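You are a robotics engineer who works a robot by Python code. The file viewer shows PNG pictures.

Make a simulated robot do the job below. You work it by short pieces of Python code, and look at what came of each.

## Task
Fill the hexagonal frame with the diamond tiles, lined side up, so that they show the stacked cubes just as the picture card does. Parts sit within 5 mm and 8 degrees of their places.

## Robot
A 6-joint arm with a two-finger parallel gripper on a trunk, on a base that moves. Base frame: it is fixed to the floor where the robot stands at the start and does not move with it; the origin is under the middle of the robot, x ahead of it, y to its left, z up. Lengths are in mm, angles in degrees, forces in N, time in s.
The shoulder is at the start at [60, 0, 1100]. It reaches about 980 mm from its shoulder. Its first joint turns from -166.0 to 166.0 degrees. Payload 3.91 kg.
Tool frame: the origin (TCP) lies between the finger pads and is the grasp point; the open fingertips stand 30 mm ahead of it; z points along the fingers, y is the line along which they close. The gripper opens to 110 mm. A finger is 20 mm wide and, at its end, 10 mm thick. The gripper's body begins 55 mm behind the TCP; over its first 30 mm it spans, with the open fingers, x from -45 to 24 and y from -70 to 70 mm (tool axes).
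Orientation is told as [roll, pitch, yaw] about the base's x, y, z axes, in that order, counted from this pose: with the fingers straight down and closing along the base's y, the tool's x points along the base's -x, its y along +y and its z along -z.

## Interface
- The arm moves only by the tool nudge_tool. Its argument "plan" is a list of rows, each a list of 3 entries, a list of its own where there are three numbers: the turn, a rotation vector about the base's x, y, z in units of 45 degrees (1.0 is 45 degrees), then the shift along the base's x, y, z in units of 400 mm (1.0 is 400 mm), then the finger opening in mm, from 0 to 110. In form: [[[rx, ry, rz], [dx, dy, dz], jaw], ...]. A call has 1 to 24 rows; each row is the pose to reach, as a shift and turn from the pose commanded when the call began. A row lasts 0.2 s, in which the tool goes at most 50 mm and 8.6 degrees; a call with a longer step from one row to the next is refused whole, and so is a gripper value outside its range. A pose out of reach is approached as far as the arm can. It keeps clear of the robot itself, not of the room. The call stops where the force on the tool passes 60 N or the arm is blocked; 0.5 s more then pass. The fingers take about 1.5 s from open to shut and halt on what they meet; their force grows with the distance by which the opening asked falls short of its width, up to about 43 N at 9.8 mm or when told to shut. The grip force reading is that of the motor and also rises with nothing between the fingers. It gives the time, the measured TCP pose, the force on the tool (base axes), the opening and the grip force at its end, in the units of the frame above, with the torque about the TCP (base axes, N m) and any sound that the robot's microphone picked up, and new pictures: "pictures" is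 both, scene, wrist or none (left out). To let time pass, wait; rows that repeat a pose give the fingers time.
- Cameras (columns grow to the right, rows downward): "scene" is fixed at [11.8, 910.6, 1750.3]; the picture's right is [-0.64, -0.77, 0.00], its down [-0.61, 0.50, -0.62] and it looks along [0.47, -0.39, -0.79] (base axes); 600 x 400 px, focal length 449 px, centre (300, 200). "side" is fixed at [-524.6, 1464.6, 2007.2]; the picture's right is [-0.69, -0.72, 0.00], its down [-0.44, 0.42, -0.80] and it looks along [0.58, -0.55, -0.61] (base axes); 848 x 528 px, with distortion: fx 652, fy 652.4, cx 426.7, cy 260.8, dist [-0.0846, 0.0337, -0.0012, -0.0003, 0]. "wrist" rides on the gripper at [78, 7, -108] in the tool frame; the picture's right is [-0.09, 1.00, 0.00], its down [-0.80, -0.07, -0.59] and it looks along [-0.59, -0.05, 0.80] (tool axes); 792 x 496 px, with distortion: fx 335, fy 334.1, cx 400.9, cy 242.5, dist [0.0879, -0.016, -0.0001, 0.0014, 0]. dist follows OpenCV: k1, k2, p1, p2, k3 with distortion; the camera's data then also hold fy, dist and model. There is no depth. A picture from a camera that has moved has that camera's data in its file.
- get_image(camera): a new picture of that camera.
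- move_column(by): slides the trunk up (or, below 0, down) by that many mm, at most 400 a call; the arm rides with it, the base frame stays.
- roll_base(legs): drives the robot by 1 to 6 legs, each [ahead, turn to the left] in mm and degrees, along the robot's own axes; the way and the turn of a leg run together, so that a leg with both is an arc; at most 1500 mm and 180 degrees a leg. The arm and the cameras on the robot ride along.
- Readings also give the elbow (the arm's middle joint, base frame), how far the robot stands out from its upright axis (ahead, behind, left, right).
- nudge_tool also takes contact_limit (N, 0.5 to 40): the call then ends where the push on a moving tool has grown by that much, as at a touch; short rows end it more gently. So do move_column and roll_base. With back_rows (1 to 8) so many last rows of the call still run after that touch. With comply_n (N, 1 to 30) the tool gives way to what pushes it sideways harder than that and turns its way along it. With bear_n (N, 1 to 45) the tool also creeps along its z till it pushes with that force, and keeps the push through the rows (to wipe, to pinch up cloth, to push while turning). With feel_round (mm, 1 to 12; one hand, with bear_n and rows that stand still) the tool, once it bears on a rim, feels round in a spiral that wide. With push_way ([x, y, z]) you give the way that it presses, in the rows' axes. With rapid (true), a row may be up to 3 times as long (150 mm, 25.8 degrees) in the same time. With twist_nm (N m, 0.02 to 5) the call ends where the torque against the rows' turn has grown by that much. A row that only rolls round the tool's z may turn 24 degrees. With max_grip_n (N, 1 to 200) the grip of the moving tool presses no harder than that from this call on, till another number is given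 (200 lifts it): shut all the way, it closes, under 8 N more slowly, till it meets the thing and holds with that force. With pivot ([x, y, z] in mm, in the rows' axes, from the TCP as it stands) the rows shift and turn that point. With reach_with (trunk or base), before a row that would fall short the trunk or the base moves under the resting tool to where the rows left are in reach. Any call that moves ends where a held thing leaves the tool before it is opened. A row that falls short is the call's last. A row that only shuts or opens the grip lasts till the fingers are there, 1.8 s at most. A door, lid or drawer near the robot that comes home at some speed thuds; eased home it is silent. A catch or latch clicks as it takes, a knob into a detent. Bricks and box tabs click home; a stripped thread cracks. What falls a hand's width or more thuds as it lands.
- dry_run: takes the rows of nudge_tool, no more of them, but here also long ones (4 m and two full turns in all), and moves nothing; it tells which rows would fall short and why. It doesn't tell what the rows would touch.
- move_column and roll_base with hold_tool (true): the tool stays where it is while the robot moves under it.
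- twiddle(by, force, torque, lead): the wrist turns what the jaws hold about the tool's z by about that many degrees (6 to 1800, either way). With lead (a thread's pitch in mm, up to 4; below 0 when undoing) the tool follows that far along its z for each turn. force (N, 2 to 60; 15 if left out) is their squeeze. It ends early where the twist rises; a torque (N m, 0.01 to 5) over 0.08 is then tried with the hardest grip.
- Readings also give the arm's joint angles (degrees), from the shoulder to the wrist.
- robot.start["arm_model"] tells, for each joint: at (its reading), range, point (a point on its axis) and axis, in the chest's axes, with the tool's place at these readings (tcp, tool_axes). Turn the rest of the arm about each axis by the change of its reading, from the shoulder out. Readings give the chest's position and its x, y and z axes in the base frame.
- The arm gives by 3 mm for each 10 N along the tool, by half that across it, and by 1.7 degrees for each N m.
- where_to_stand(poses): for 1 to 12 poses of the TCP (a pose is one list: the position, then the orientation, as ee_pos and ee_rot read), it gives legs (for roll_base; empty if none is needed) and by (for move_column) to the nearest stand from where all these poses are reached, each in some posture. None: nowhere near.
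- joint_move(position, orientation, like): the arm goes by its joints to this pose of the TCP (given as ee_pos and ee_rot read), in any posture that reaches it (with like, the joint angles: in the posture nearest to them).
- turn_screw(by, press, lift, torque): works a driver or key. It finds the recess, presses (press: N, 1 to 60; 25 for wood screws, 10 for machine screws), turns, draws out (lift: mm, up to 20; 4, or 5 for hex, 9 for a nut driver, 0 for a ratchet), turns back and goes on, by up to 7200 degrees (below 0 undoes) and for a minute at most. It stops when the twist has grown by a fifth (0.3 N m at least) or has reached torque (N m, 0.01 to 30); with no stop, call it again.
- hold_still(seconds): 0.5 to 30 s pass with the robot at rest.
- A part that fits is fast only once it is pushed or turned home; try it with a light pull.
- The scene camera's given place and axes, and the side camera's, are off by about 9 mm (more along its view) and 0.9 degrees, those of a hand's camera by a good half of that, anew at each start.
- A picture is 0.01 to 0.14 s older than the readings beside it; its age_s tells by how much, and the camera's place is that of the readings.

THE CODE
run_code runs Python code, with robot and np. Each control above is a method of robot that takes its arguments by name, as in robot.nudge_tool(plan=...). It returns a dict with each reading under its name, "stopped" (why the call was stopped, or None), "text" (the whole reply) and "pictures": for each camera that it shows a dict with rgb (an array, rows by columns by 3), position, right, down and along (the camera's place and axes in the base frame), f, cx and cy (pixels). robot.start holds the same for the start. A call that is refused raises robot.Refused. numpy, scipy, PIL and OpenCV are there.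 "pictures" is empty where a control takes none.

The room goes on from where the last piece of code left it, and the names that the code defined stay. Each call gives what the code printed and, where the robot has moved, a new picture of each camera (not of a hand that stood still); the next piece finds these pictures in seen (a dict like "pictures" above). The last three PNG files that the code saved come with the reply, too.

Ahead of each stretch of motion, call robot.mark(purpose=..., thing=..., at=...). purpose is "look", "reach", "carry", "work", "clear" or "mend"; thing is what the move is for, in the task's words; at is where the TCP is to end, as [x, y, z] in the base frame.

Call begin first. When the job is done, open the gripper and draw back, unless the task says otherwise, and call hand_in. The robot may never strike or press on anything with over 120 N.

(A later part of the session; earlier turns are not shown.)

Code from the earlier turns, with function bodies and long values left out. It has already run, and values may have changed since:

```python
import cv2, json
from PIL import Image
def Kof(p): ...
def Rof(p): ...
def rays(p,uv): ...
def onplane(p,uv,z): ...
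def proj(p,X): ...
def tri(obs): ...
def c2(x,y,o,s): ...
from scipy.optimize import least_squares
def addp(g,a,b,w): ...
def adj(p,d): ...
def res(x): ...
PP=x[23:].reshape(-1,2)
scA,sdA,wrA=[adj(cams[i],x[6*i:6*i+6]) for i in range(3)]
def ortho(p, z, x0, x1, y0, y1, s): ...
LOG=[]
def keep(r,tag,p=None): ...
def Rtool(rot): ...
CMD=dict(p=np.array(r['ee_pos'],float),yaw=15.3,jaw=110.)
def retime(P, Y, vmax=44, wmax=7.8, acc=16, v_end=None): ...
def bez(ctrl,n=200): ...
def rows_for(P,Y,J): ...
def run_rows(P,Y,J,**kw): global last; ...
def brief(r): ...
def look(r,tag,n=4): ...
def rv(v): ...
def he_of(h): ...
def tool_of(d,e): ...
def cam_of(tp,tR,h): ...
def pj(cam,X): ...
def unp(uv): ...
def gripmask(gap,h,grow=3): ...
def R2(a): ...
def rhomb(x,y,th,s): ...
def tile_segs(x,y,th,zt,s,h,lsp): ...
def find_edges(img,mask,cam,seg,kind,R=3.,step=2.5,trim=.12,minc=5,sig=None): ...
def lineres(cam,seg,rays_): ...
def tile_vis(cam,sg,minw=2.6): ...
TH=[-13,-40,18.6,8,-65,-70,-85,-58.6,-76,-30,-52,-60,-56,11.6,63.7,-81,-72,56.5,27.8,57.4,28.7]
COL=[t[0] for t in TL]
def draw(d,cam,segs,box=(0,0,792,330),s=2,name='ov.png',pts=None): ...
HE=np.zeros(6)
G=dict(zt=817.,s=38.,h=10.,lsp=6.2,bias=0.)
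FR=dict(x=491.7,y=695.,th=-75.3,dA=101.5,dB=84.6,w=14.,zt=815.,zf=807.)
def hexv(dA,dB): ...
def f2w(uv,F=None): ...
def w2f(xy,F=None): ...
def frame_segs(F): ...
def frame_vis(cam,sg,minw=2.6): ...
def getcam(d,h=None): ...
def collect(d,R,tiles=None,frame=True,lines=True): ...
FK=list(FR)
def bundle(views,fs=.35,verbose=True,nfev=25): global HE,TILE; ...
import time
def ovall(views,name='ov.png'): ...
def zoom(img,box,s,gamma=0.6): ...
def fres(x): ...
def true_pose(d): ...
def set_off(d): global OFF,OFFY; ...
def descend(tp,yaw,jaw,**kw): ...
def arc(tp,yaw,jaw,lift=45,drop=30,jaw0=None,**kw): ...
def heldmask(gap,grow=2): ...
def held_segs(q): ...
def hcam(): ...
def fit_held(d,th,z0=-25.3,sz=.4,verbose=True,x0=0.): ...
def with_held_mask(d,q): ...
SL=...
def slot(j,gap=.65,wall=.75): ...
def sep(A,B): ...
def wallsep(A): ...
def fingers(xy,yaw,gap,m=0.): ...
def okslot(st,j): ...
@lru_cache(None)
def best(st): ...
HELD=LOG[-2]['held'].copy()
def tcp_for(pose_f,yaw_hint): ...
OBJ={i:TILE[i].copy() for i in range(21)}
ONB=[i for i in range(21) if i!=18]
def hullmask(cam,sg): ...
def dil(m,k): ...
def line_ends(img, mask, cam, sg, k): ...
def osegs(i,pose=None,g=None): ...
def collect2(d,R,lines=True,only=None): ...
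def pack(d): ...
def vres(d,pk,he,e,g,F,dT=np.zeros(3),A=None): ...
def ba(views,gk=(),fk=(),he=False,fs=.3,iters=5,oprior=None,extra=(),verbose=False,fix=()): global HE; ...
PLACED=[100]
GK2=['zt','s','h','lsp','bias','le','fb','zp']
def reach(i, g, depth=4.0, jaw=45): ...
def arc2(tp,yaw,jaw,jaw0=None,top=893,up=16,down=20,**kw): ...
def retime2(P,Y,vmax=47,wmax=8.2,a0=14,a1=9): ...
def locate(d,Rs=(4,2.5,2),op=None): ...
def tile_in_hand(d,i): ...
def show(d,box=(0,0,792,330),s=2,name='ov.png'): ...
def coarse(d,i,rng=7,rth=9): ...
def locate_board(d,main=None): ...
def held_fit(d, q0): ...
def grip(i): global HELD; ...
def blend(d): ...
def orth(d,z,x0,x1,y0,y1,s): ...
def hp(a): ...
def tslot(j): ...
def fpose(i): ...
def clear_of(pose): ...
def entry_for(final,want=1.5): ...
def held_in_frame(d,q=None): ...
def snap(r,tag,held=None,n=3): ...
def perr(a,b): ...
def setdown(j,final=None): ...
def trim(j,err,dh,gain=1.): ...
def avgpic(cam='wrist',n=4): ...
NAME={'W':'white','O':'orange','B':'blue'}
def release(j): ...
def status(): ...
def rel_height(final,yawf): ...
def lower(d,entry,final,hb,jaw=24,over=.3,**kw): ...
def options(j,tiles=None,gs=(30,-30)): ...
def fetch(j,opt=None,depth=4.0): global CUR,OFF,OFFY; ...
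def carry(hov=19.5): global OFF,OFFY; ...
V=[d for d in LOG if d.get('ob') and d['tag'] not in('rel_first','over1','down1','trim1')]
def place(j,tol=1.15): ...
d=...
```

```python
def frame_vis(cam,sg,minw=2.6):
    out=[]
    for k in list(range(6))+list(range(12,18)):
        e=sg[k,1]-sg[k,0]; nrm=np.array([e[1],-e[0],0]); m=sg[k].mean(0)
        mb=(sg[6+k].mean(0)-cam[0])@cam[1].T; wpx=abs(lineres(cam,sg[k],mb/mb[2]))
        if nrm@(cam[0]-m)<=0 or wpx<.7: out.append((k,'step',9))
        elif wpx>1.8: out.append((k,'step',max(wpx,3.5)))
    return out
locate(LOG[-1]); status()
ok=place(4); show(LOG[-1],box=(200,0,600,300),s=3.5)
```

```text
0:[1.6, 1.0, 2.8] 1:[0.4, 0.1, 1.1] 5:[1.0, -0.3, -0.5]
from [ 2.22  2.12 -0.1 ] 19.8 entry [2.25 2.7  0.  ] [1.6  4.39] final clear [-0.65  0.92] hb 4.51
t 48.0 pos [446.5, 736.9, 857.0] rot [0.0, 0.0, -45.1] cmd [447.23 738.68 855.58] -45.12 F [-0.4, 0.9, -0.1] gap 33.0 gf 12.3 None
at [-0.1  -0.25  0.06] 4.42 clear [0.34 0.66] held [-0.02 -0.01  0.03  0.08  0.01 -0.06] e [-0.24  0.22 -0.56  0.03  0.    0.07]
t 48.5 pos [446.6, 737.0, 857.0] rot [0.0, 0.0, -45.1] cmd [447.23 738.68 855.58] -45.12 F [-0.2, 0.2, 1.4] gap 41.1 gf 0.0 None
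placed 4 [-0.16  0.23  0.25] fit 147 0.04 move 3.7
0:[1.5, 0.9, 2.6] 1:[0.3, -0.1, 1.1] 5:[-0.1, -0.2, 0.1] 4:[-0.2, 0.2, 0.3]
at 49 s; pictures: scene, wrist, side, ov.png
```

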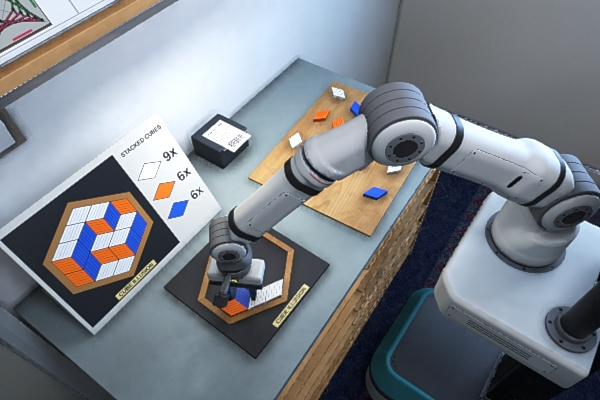

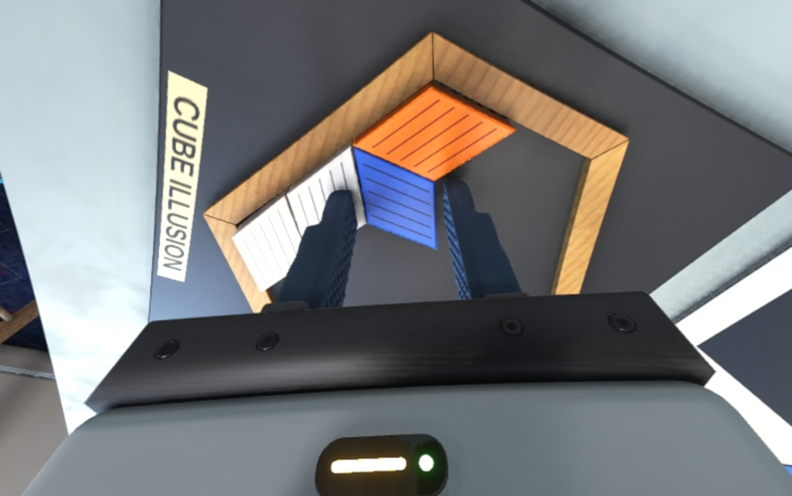

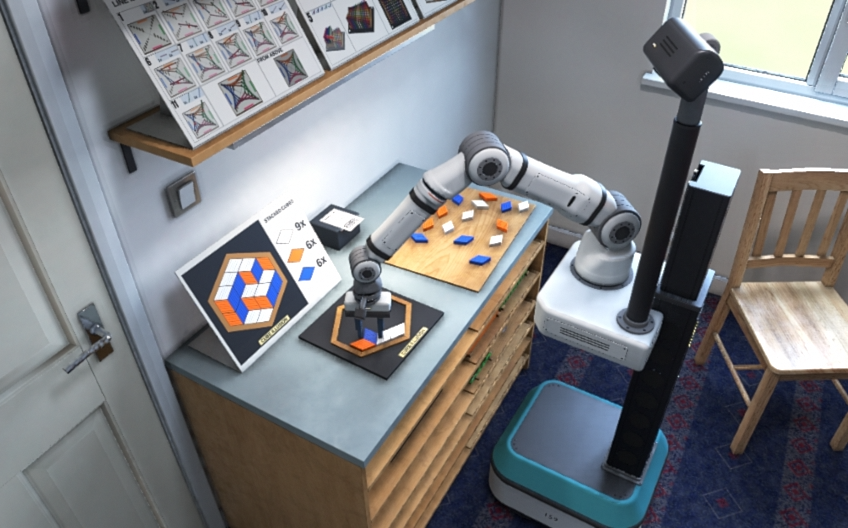

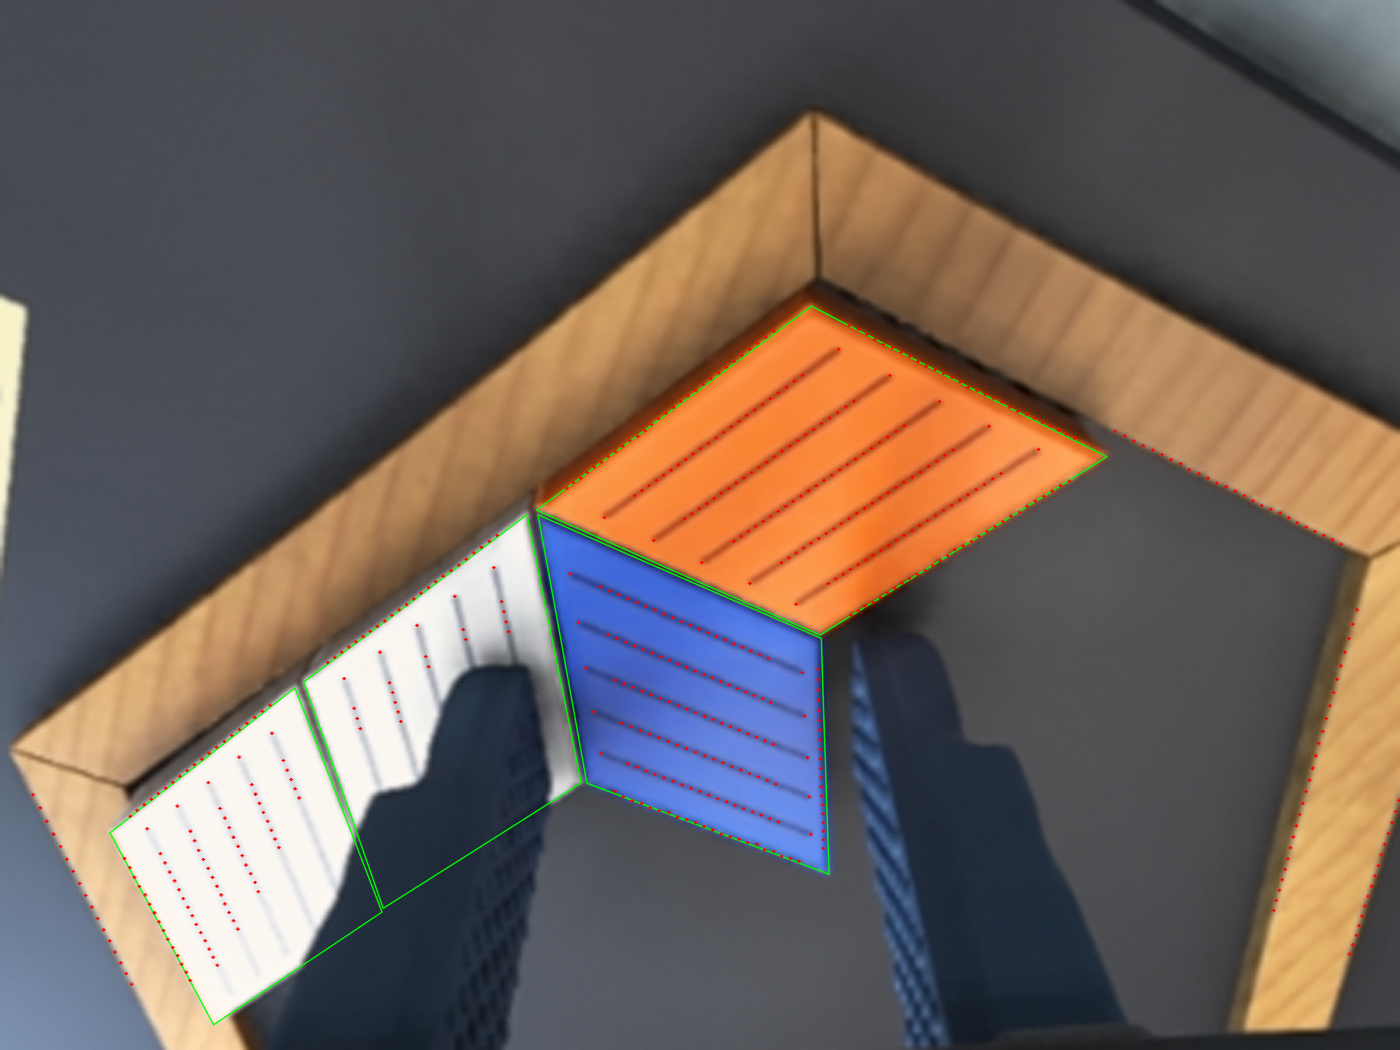

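```python
from scipy.ndimage import label
known=[18,17,16,20,19,15,14,13,11,9]
est={}
for nm,cam_ in(('scene',scA),):
    for i in range(21):
        c=PP[i]; s=3; im=ortho(cam_,816.5,c[0]-45,c[0]+45,c[1]-45,c[1]+45,s).astype(np.float32); n=im.shape[0]
        ctr=np.median(im[n//2-24:n//2+24,n//2-24:n//2+24].reshape(-1,3),0)
        dist=np.linalg.norm(cv2.GaussianBlur(im,(0,0),2)-ctr,axis=2); score=-dist
        bestv=None
        yy,xx=np.mgrid[:im.shape[0],:im.shape[1]]; X=45-yy/s; Y=45-xx/s
        like=1/(1+(dist/55)**4)
        def cost(p):
            out=np.ones_like(X)
            for a in(p[2]+60,p[2]-60):
                nn=R2(a)[:,0]; out=out/(1+np.exp((np.abs((X-p[0])*nn[0]+(Y-p[1])*nn[1])-16.85)/1.2))
            return (out-like)[::3,::3].ravel()
        f=least_squares(cost,[0,0,TH[i]]); est[i]=np.r_[c+f.x[:2],f.x[2]]
A=np.array([[*est[i][:2]-[650,250],1] for i in known]); B=np.array([OBJ[i][:2]-est[i][:2] for i in known]); M=np.linalg.lstsq(A,B,rcond=None)[0]
dth=np.median([OBJ[i][2]-est[i][2] for i in known]); print(dth)
SCN={}
for i in range(21):
    SCN[i]=np.r_[est[i][:2]+np.array([*est[i][:2]-[650,250],1])@M,est[i][2]+dth]; print(i,COL[i],'known' if i in known else '',SCN[i],OBJ[i]-SCN[i])
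```

```text
0.20371378928058625
0 W  [847.45  94.52  -2.97] [  3.14  -5.89 -10.03]
1 B  [754.39 101.14 -35.13] [ 4.66 -5.33 -4.87]
2 O  [695.07  13.5   19.43] [-0.1  -1.42 -0.19]
3 W  [680.6   69.9   12.24] [-0.07 -1.26  0.54]
4 B  [610.51  17.52 -73.99] [ 0.69 -1.83 -0.31]
5 W  [572.42 -26.45 -73.55] [-0.4  -0.28  0.2 ]
6 O  [801.34 204.7  -89.22] [ 0.47 -1.14  0.41]
7 O  [737.28 192.41 -62.01] [ 0.02 -1.06 -0.85]
8 W  [662.82 147.79 -79.92] [ 0.07 -0.57 -0.3 ]
9 O known [550.1  107.32 -22.57] [-0.41 -0.11  0.19]
10 W  [764.46 336.44 -53.2 ] [ 0.23 -0.55 -0.76]
11 O known [717.35 275.39 -67.99] [-0.62  0.14 -0.66]
12 W  [659.98 240.8  -60.78] [ 0.11 -0.12 -0.28]
13 B known [682.69 346.89  15.38] [ 1.28 -0.92 -0.91]
14 B known [578.24 253.46  64.99] [ 1.29 -0.25 -0.39]
15 W known [508.51 183.05 -85.81] [-0.45  0.54  0.05]
16 O known [699.68 452.23 -75.75] [-1.03  0.19  1.47]
17 W known [637.84 406.92  59.04] [0.3  0.45 0.4 ]
18 W known [550.1  340.64  28.69] [-0.21  0.93 -0.05]
19 B known [475.37 291.23  58.45] [ 0.   -0.55  0.05]
20 B known [501.9  403.71  28.44] [-0.15 -0.41 -0.64]
at 49 s; pictures: none, as the robot has not moved
```

```python
OBJ[0]=SCN[0].copy(); OBJ[1]=SCN[1].copy()
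def cycle(j,opt=None):
    fetch(j,opt); carry(); return place(j)
for j in (3,2):
    if not cycle(j): break
show(LOG[-1])
```

```text
slot 3 ('O', -0.5, -0.75) tile 9 g 30 yaw -52.37 -> 14.89 room 47.7
t 52.8 pos [550.2, 107.5, 845.4] rot [-0.4, 0.3, -52.3] cmd [549.78 107.81 846.86] -52.52 F [0.2, -0.1, 0.0] gap 45.7 gf 0.0 None
in hand [ -0.4    0.3   29.83 -25.51   0.37  -0.32] e [-0.02  0.    0.01  0.04 -0.01  0.  ] line points 108 res 0.03 seen [8, 9]
t 54.2 pos [548.6, 106.9, 847.1] rot [-0.4, 0.3, -52.3] cmd [549.78 107.81 846.86] -52.52 F [-0.4, 0.1, 0.5] gap 33.5 gf 11.8 None
held [  0.25   0.02  30.14 -25.64   0.35  -0.06] 0.0490552596099201
t 58.4 pos [457.2, 702.3, 870.4] rot [0.0, 0.2, 14.7] cmd [457.51 704.43 870.13] 14.61 F [-0.1, 0.4, -0.4] gap 33.3 gf 13.0 None
held change [ 0.02 -0.02 -0.01 -0.08 -0.01  0.11] 0.04 e [-0.82  0.16 -0.37  0.05  0.04 -0.11] res 0.07 frame pts 287
from [ 1.42  0.6  -0.16] 19.43 entry [1.05 1.8  0.  ] [ 1.52 36.14] final clear [-0.06 34.88] hb 5.26
t 59.6 pos [457.4, 704.5, 857.0] rot [0.0, 0.2, 14.6] cmd [456.28 705.73 855.95] 14.77 F [-0.4, 0.4, 0.4] gap 33.3 gf 12.7 None
at [ 0.22  1.01 -0.17] 5.14 clear [ 0.78 35.78] held [ 0.03  0.   -0.   -0.07  0.    0.09] e [-0.03 -0.22 -0.69  0.09  0.01 -0.01]
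t 60.2 pos [457.2, 704.9, 857.0] rot [0.0, 0.2, 14.6] cmd [456.28 705.73 855.95] 14.77 F [0.0, -0.1, 0.2] gap 41.4 gf 0.2 None
placed 3 [0.43 1.45 0.1 ] fit 150 0.04 move 3.6
0:[1.3, 0.9, 2.4] 1:[0.1, 0.1, 0.7] 5:[-0.3, -0.0, -0.1] 4:[-0.4, 0.5, 0.0] 3:[0.4, 1.5, 0.1]
slot 2 ('O', 0.5, -1.25) tile 11 g 30 yaw 81.35 -> 14.89 room 20.6
t 64.1 pos [717.2, 274.9, 847.0] rot [-0.2, 0.0, 81.2] cmd [716.82 276.13 846.86] 81.2 F [-1.2, -0.5, 0.3] gap 45.4 gf 0.2 None
in hand [  0.24   0.34  30.1  -26.05   0.16  -0.  ] e [ 0.    0.   -0.01  0.01  0.04 -0.  ] line points 107 res 0.03 seen [6, 11, 12]
t 65.7 pos [716.9, 274.8, 846.9] rot [-0.1, 0.0, 81.2] cmd [716.82 276.13 846.86] 81.2 F [-0.6, -0.3, -0.2] gap 33.4 gf 12.5 None
held [ -0.01  -0.03  30.11 -25.87   0.04  -0.17] 0.04750798044732805
t 69.2 pos [449.1, 664.9, 870.9] rot [-0.1, 0.0, 14.9] cmd [448.89 665.74 870.35] 14.63 F [-0.4, 0.9, 0.0] gap 33.4 gf 12.7 None
held change [ 0.04 -0.02  0.07  0.09 -0.01 -0.05] 0.04 e [-0.55 -0.3  -0.85 -0.2   0.06 -0.11] res 0.05 frame pts 201
from [2.82 2.31 0.01] 19.05 entry [2.1 3.  0. ] [1.5  2.47] final clear [-2.14  0.92] hb 5.03
t 70.5 pos [445.5, 667.8, 857.1] rot [-0.2, 0.0, 14.9] cmd [445.64 667.98 856.33] 14.62 F [0.1, 0.3, 0.1] gap 33.4 gf 12.2 None
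at [-0.4   0.17  0.1 ] 5.09 clear [-0.4   1.27] held [ 0.03 -0.04  0.03  0.08 -0.04 -0.04] e [-0.16 -0.24 -0.94  0.02  0.03 -0.04]
t 71.1 pos [445.7, 667.0, 856.9] rot [-0.2, 0.0, 14.9] cmd [445.64 667.98 856.33] 14.62 F [0.5, -0.6, 0.3] gap 41.3 gf 0.1 None
placed 2 [-0.36 -0.12 -0.03] fit 150 0.04 move 23.5
0:[0.0, -0.2, -0.0] 1:[-0.3, 0.2, 0.3] 5:[-0.3, 0.1, -0.1] 4:[-0.4, 0.5, 0.1] 3:[0.2, 1.1, -0.1] 2:[-0.4, -0.1, -0.0]
at 71 s; pictures: scene, wrist, side, ov.png
```

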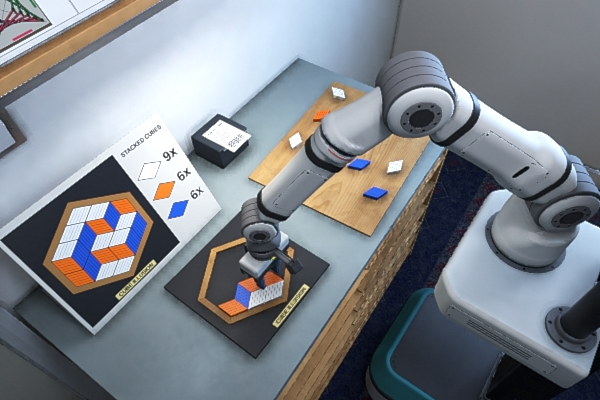

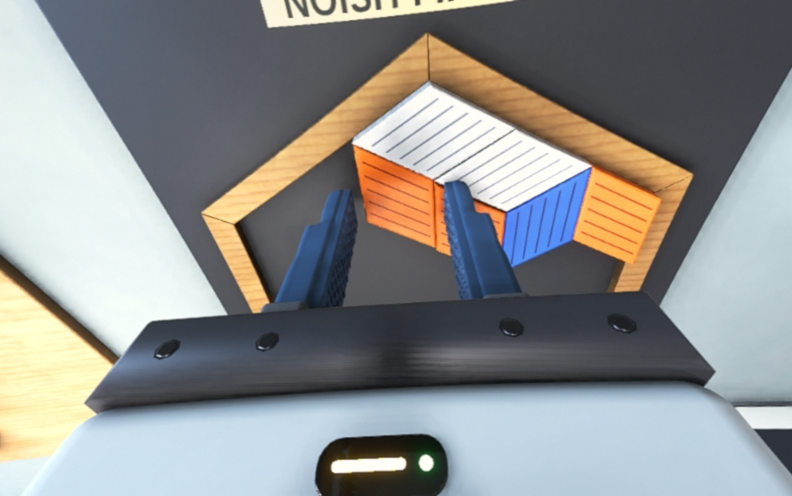

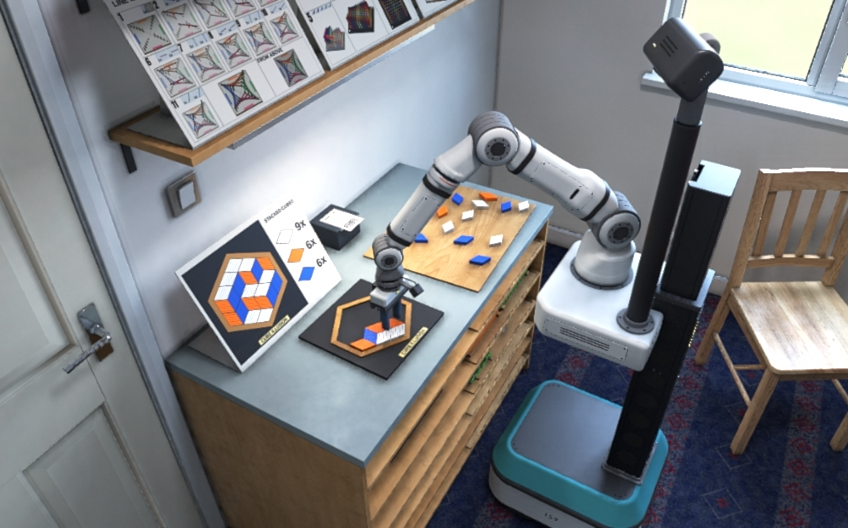

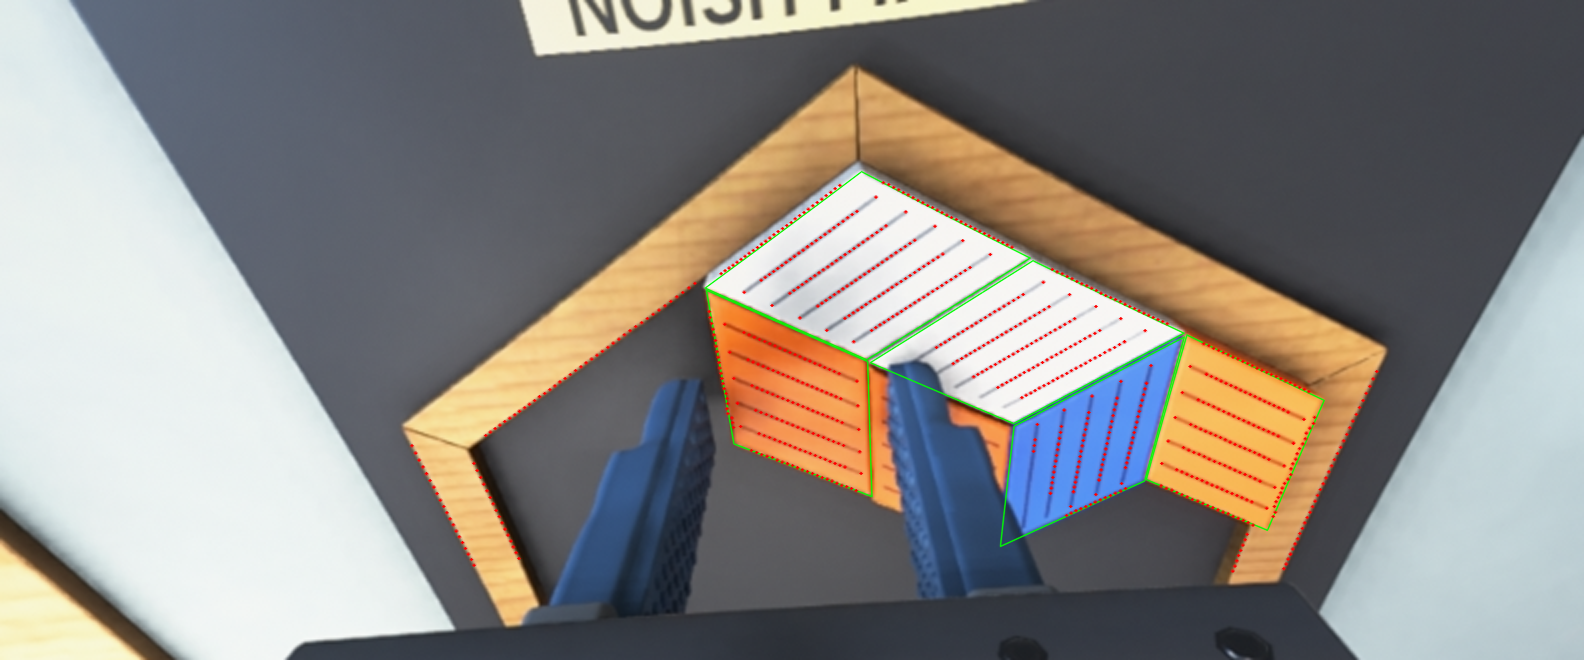

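```python
for j in (6,7):
    if not cycle(j): break
show(LOG[-1])
```

```text
slot 6 ('B', 1.5, -1.25) tile 13 g -30 yaw 44.47 -> 14.89 room 34.3
t 74.2 pos [684.2, 344.1, 847.4] rot [-0.1, 0.0, 44.1] cmd [684.07 346.57 846.86] 44.32 F [-0.6, -0.9, -0.6] gap 45.4 gf 0.0 None
in hand [  0.34   0.62 -29.75 -25.95   0.09   0.  ] e [ 0.    0.   -0.24  0.01  0.01  0.  ] line points 96 res 0.04 seen [13]
t 75.7 pos [683.7, 344.4, 847.6] rot [-0.2, 0.0, 44.5] cmd [684.07 346.57 846.86] 44.32 F [-0.9, 0.5, 0.4] gap 33.4 gf 12.5 None
held [  0.58  -0.03 -30.03 -25.9    0.13   0.03] 0.06566240086962022
t 78.8 pos [454.6, 631.4, 870.8] rot [-0.2, 0.3, 15.0] cmd [454.98 633.54 870.39] 14.78 F [0.1, -0.1, -0.2] gap 33.4 gf 12.8 None
held change [ 0.1  -0.01 -0.04  0.04  0.02  0.01] 0.06 e [-0.15  0.66  0.11  0.03  0.05 -0.1 ] res 0.05 frame pts 230
from [ 0.81  0.68 -0.03] 19.96 entry [0.6 1.2 0. ] [1.59 1.44] final clear [0.98 0.7 ] hb 5.0
t 80.2 pos [454.4, 633.6, 857.0] rot [-0.1, 0.3, 14.9] cmd [453.82 634.21 855.43] 14.8 F [0.8, -0.2, 0.0] gap 33.4 gf 12.5 None
at [ 0.08  0.06 -0.08] 5.01 clear [1.09 0.7 ] held [ 0.1  -0.   -0.04  0.03  0.01  0.01] e [-0.22 -0.04 -0.31 -0.04  0.01 -0.01]
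t 80.7 pos [454.4, 633.6, 857.0] rot [-0.1, 0.3, 14.9] cmd [453.82 634.21 855.43] 14.8 F [-0.3, -0.8, 0.4] gap 41.1 gf 0.0 None
placed 6 [-0.81 -1.26 -0.62] fit 148 0.06 move 4.2
0:[-0.3, -0.2, -0.0] 1:[-0.7, 0.2, 0.2] 5:[-0.4, -0.0, -0.1] 4:[-0.6, 0.5, 0.1] 3:[-0.8, 1.4, 0.1] 2:[-1.0, -0.0, 0.0] 6:[-0.8, -1.3, -0.6]
slot 7 ('B', 2.5, -0.75) tile 19 g 30 yaw 28.5 -> -45.11 room 46.5
t 83.8 pos [474.6, 290.3, 846.1] rot [0.0, 0.4, 28.5] cmd [475.47 291.28 846.86] 28.35 F [-0.2, -0.2, 0.5] gap 45.2 gf 0.1 None
in hand [  0.48   0.4   29.95 -25.52   0.04  -0.38] e [-0.01 -0.   -0.22 -0.02 -0.03 -0.  ] line points 107 res 0.03 seen [15, 19]
t 85.3 pos [474.8, 290.5, 846.3] rot [-0.2, 0.4, 28.6] cmd [475.47 291.28 846.86] 28.35 F [-0.3, -0.1, 0.3] gap 33.1 gf 12.3 None
held [  0.65  -0.02  30.09 -25.42   0.02  -0.44] 0.0428546705470393
t 88.7 pos [481.8, 605.2, 869.5] rot [-0.2, 0.1, -45.3] cmd [482.78 606.28 869.9 ] -45.34 F [-0.4, 1.4, -0.3] gap 33.1 gf 11.9 None
held change [ 0.07  0.01  0.03  0.03  0.03 -0.  ] 0.04 e [ 0.49  0.64 -0.4  -0.03 -0.    0.  ] res 0.05 frame pts 171
from [ 0.42  1.13 -0.1 ] 19.16 entry [0.6  1.05 0.  ] [1.5  1.31] final clear [0.9 0.7] hb 5.48
t 90.0 pos [482.0, 606.1, 856.4] rot [-0.1, 0.1, -45.2] cmd [481.28 606.47 856.22] -45.24 F [-0.4, -0.5, 0.1] gap 33.1 gf 12.5 None
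at [-0.22 -0.48  0.02] 5.51 clear [0.66 0.38] held [ 0.06  0.    0.02  0.05  0.03 -0.01] e [-0.39  0.4  -0.62 -0.03  0.05  0.  ]
t 90.5 pos [482.1, 606.2, 856.1] rot [-0.1, 0.1, -45.2] cmd [481.28 606.47 856.22] -45.24 F [0.6, 0.2, 0.7] gap 41.1 gf 0.0 None
placed 7 [-0.64  0.17  0.9 ] fit 170 0.05 move 12.1
0:[-0.2, -0.4, -0.1] 1:[-0.7, 0.2, 0.2] 5:[-0.4, -0.0, -0.1] 4:[-0.6, 0.5, 0.1] 3:[-0.8, 1.4, 0.1] 2:[-0.8, -0.0, 0.0] 6:[-0.6, 2.0, 0.3] 7:[-0.6, 0.2, 0.9]
at 91 s; pictures: scene, wrist, side, ov.png
```

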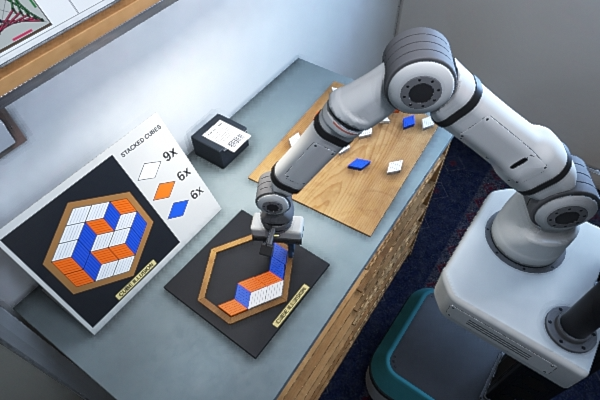

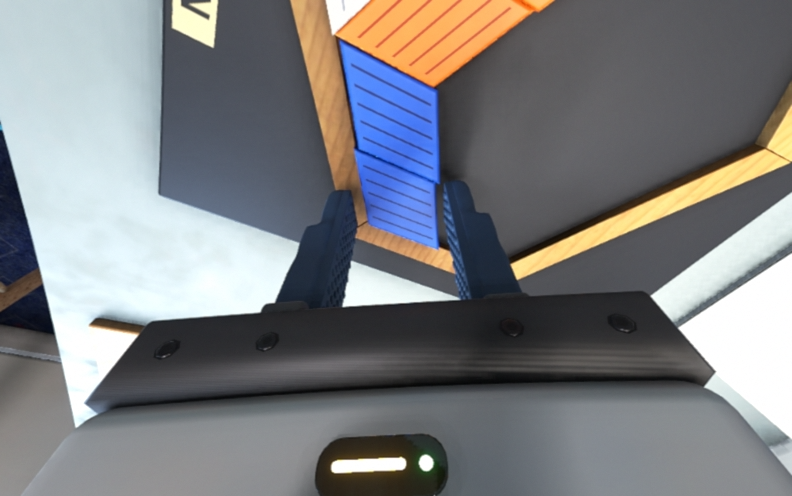

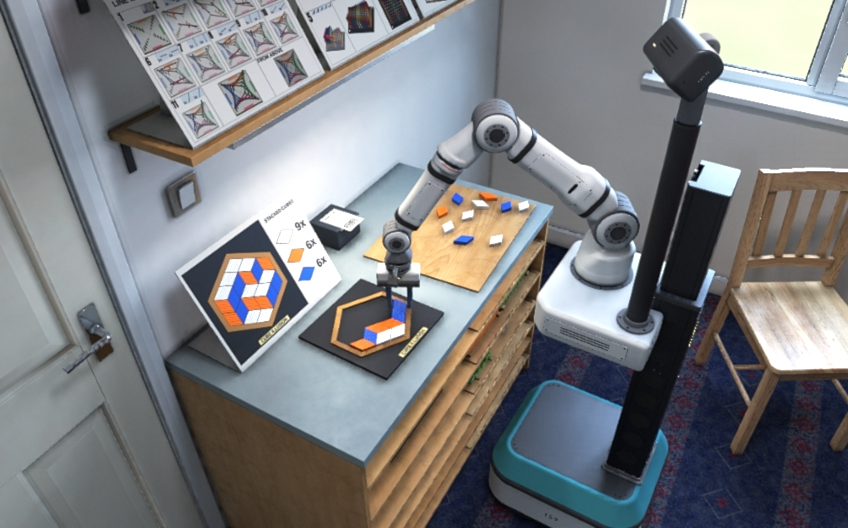

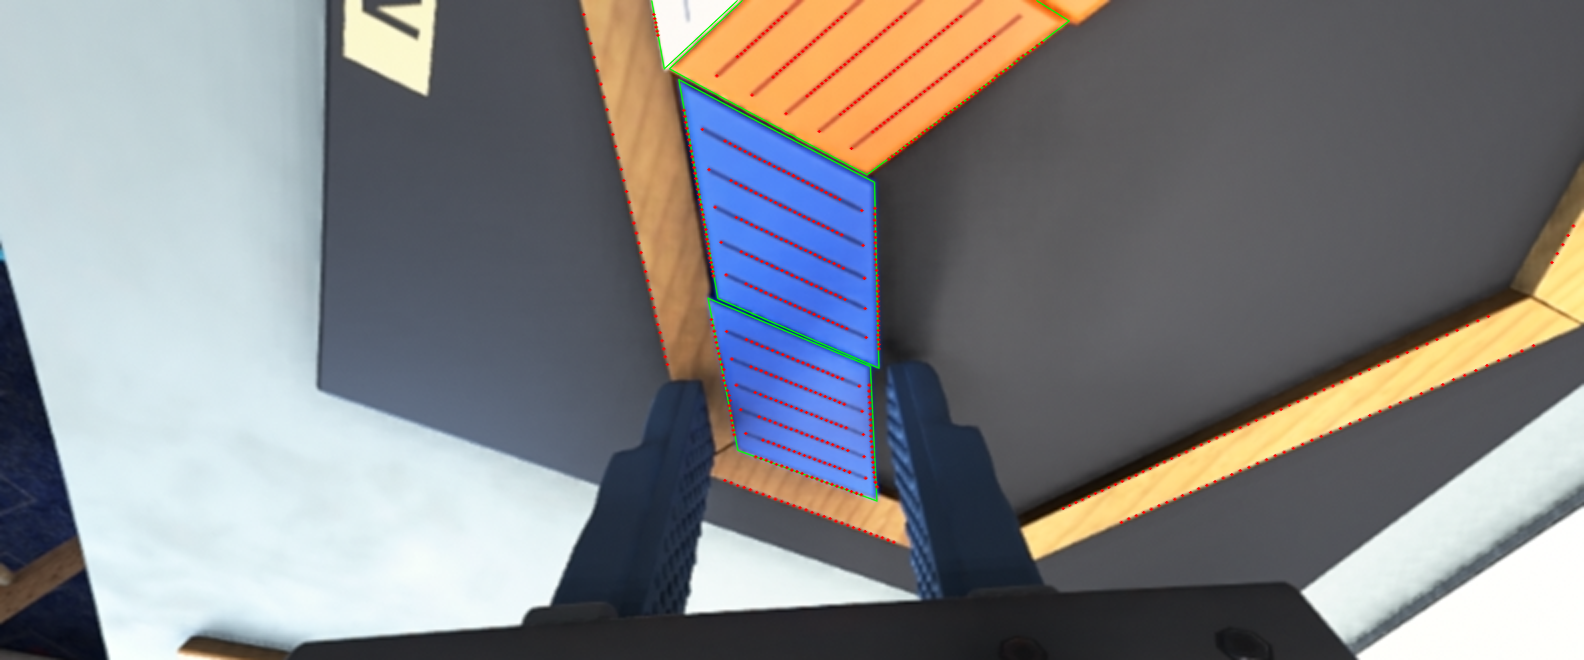

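```python
T={d['tag']:d for d in LOG}
ims=[zoom(T[t]['img'],b,5,.8) for t,b in(('down6',(320,110,480,280)),('rel6',(320,110,480,280)),('over7',(320,10,480,180)),('rel7',(320,20,480,190)))]
Image.fromarray(np.vstack([np.hstack(ims[:2]),np.hstack(ims[2:])])).save('f.png')
for t in('rel6','over7','down7','rel7'):
    d=T[t]; print(t,[(o[1],len(o[2])) for o in d['ob'] if o[0]==106])
```

```text
rel6 [(0, 11), (2, 26), (3, 20), (8, 18), (9, 18), (10, 17), (11, 17), (12, 16), (13, 5)]
over7 [(0, 8), (2, 32), (3, 25), (8, 24), (9, 23), (10, 22), (11, 21), (12, 20), (13, 5), (14, 5)]
down7 [(2, 34), (8, 25), (9, 24), (10, 23), (11, 22), (12, 22), (13, 5), (14, 5)]
rel7 [(0, 28), (2, 33), (8, 25), (9, 24), (10, 23), (11, 22), (12, 22), (13, 5), (14, 5)]
at 91 s; pictures: f.png
```

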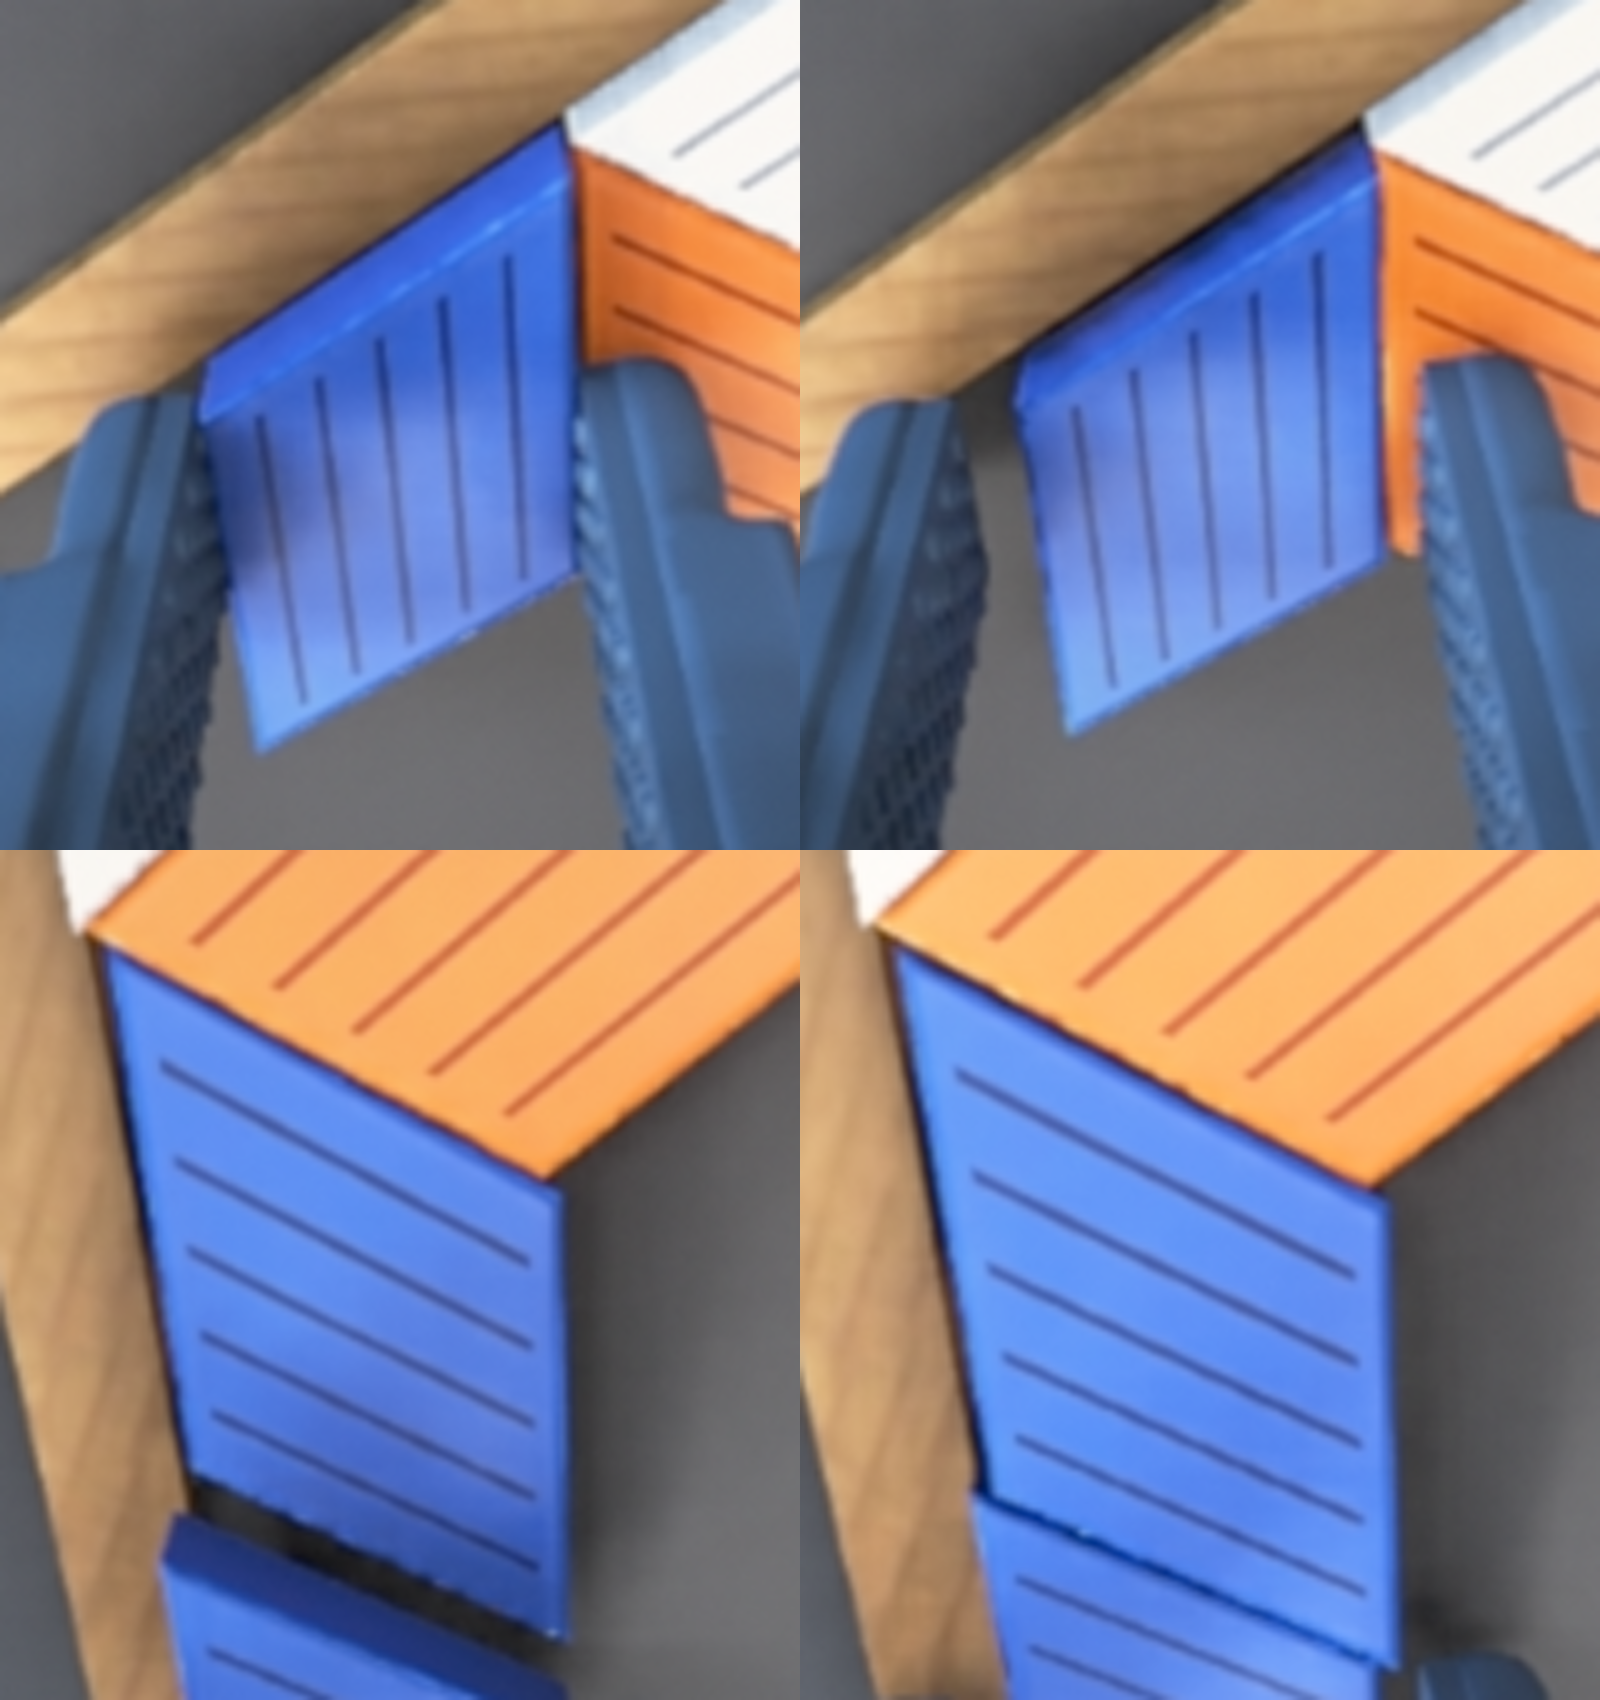

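```python
def release(j):
    d=LOG[-1]; cur,h0=held_in_frame(d,d['held']); e0=d['e'].copy(); tp0=true_pose(d)[0]
    robot.mark(purpose='clear',thing=NAME[SL[j][0]]+' diamond tile',at=[float(a) for a in CMD['p']])
    r=run_rows([CMD['p']],[CMD['yaw']],[41]); brief(r)
    OBJ[100+j]=np.r_[f2w(cur[:2]),cur[2]+FR['th']]; PLACED.append(100+j)
    d=snap(r,f'rel{j}'); d['mask']=heldmask(d['gap'])|(gripmask(d['gap'],HE)*(np.abs(np.arange(792)-397)>48)[None]).astype(np.uint8)
    d['e'][:3]=tp0-d['pos']; d['e'][3:]=e0[3:]
    o=coarse(d,100+j,rng=2.8,rth=3)
    if o is not None: OBJ[100+j]=OBJ[100+j]+o
    locate(d,(3,2.5,2),op=(1,1,2)); set_off(d)
    pk=pack(d); rr=d['res'][pk[0]==100+j]
    print('placed',j,perr(fpose(100+j),tslot(j)),'coarse',o,'fit',len(rr),np.median(np.abs(rr)).round(2),'ends',int(((pk[0]==100+j)&(pk[1]>12)).sum()))
    return d
for j in (8,9):
    if not cycle(j): break
show(LOG[-1])
```

```text
slot 8 ('W', 1, -0.5) tile 10 g -30 yaw -23.96 -> -45.11 room 50
t 93.7 pos [765.6, 334.6, 846.1] rot [0.1, 0.3, -24.0] cmd [764.8  336.49 846.86] -24.11 F [-0.7, -0.3, -0.2] gap 45.4 gf 0.2 None
in hand [  1.11   0.42 -30.01 -25.83  -0.03  -0.29] e [ 0.    0.    0.09 -0.06  0.02 -0.  ] line points 96 res 0.06 seen [7, 10, 12]
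t 95.0 pos [765.5, 335.0, 846.2] rot [0.0, 0.3, -24.0] cmd [764.8  336.49 846.86] -24.11 F [0.0, 1.1, 0.6] gap 33.3 gf 12.0 None
held [  1.35  -0.03 -29.98 -25.75  -0.    -0.15] 0.09135158143925876
t 98.4 pos [480.3, 659.8, 871.0] rot [-0.3, 0.1, -45.3] cmd [480.03 661.26 870.24] -45.28 F [-0.5, -0.4, 0.2] gap 33.3 gf 12.1 None
held change [-0.09 -0.    0.04  0.06 -0.02 -0.02] 0.05 e [-0.71  0.51 -0.52  0.    0.04  0.03] res 0.04 frame pts 211
from [-1.49  2.18 -0.14] 19.45 entry [-1.35  3.    0.  ] [ 1.5  37.66] final clear [-1.77 34.88] hb 5.15
t 99.9 pos [477.1, 658.0, 855.1] rot [-0.3, 0.1, -45.3] cmd [478.07 659.06 855.93] -45.14 F [0.2, 0.3, 0.5] gap 33.3 gf 11.3 None
at [ 0.35 -0.25 -0.13] 5.53 clear [-2.32 34.43] held [-0.11  0.    0.03  0.07  0.02 -0.02] e [-0.16  0.06  0.35  0.02 -0.03  0.01]
t 100.4 pos [477.2, 658.2, 854.8] rot [-0.3, 0.1, -45.3] cmd [478.07 659.06 855.93] -45.14 F [-0.5, 0.4, 0.6] gap 41.3 gf 0.1 None
placed 8 [ 0.66 -0.06 -0.04] coarse [ 0.  -0.7  0. ] fit 138 0.05 ends 10
0:[-0.1, -0.3, -0.0] 1:[-0.6, 0.1, 0.2] 5:[-0.4, -0.0, -0.1] 4:[-0.6, 0.3, 0.1] 3:[-0.8, 1.2, 0.1] 2:[-0.8, -0.1, 0.0] 6:[0.2, 2.8, -0.1] 7:[0.2, -0.3, 0.3] 8:[0.7, -0.1, -0.0]
slot 9 ('W', 0, 0) tile 12 g -30 yaw -31.29 -> -45.11 room 20.1
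t 104.1 pos [658.9, 241.5, 847.2] rot [0.0, 0.3, -31.3] cmd [660.68 240.9  846.86] -31.44 F [0.4, -0.2, 0.0] gap 45.3 gf 0.1 None
in hand [  0.37  -0.09 -29.98 -26.44   0.01  -0.29] e [-0.   -0.    0.32 -0.01 -0.   -0.  ] line points 96 res 0.04 seen [12]
t 105.6 pos [660.4, 240.5, 847.3] rot [-0.1, 0.4, -31.2] cmd [660.68 240.9  846.86] -31.44 F [0.2, 0.1, 0.2] gap 33.3 gf 12.7 None
held [  0.65  -0.03 -30.3  -26.16  -0.02  -0.3 ] 0.10528049343512716
t 109.0 pos [489.6, 694.1, 869.6] rot [-0.4, 0.2, -44.9] cmd [489.94 696.3  870.64] -44.96 F [-0.3, 1.0, -1.0] gap 33.3 gf 12.5 None
held change [-0.04 -0.    0.03  0.13 -0.04 -0.02] 0.06 e [-0.58  0.82 -0.29 -0.   -0.04  0.04] res 0.03 frame pts 197
from [ 0.69  0.58 -0.05] 19.06 entry [0.75 1.5  0.  ] [ 1.53 69.46] final clear [-0.15 69.06] hb 4.74
t 110.2 pos [488.5, 696.2, 856.3] rot [-0.3, 0.3, -44.8] cmd [488.9  696.88 856.33] -44.9 F [-0.6, 0.2, 0.7] gap 33.3 gf 12.3 None
at [0.06 0.03 0.05] 5.11 clear [ 0.32 69.05] held [-0.05  0.01  0.05  0.14 -0.   -0.02] e [-0.2   0.11 -0.41 -0.09 -0.05 -0.02]
t 110.8 pos [488.6, 696.3, 856.1] rot [-0.3, 0.3, -44.8] cmd [488.9  696.88 856.33] -44.9 F [-0.1, 1.0, 0.2] gap 41.4 gf 0.0 None
placed 9 [0.09 0.84 0.62] coarse [0.7 0.  0. ] fit 138 0.05 ends 10
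0:[-0.0, -0.5, 0.1] 1:[-0.5, -0.1, 0.2] 5:[-0.5, -0.2, -0.1] 4:[-0.6, 0.2, 0.1] 3:[-0.7, 0.3, 0.0] 2:[-0.8, -0.2, 0.1] 6:[0.1, 4.1, -0.0] 7:[-0.0, -0.0, 0.3] 8:[0.6, -0.2, -0.3] 9:[0.1, 0.8, 0.6]
at 111 s; pictures: scene, wrist, side, ov.png
```

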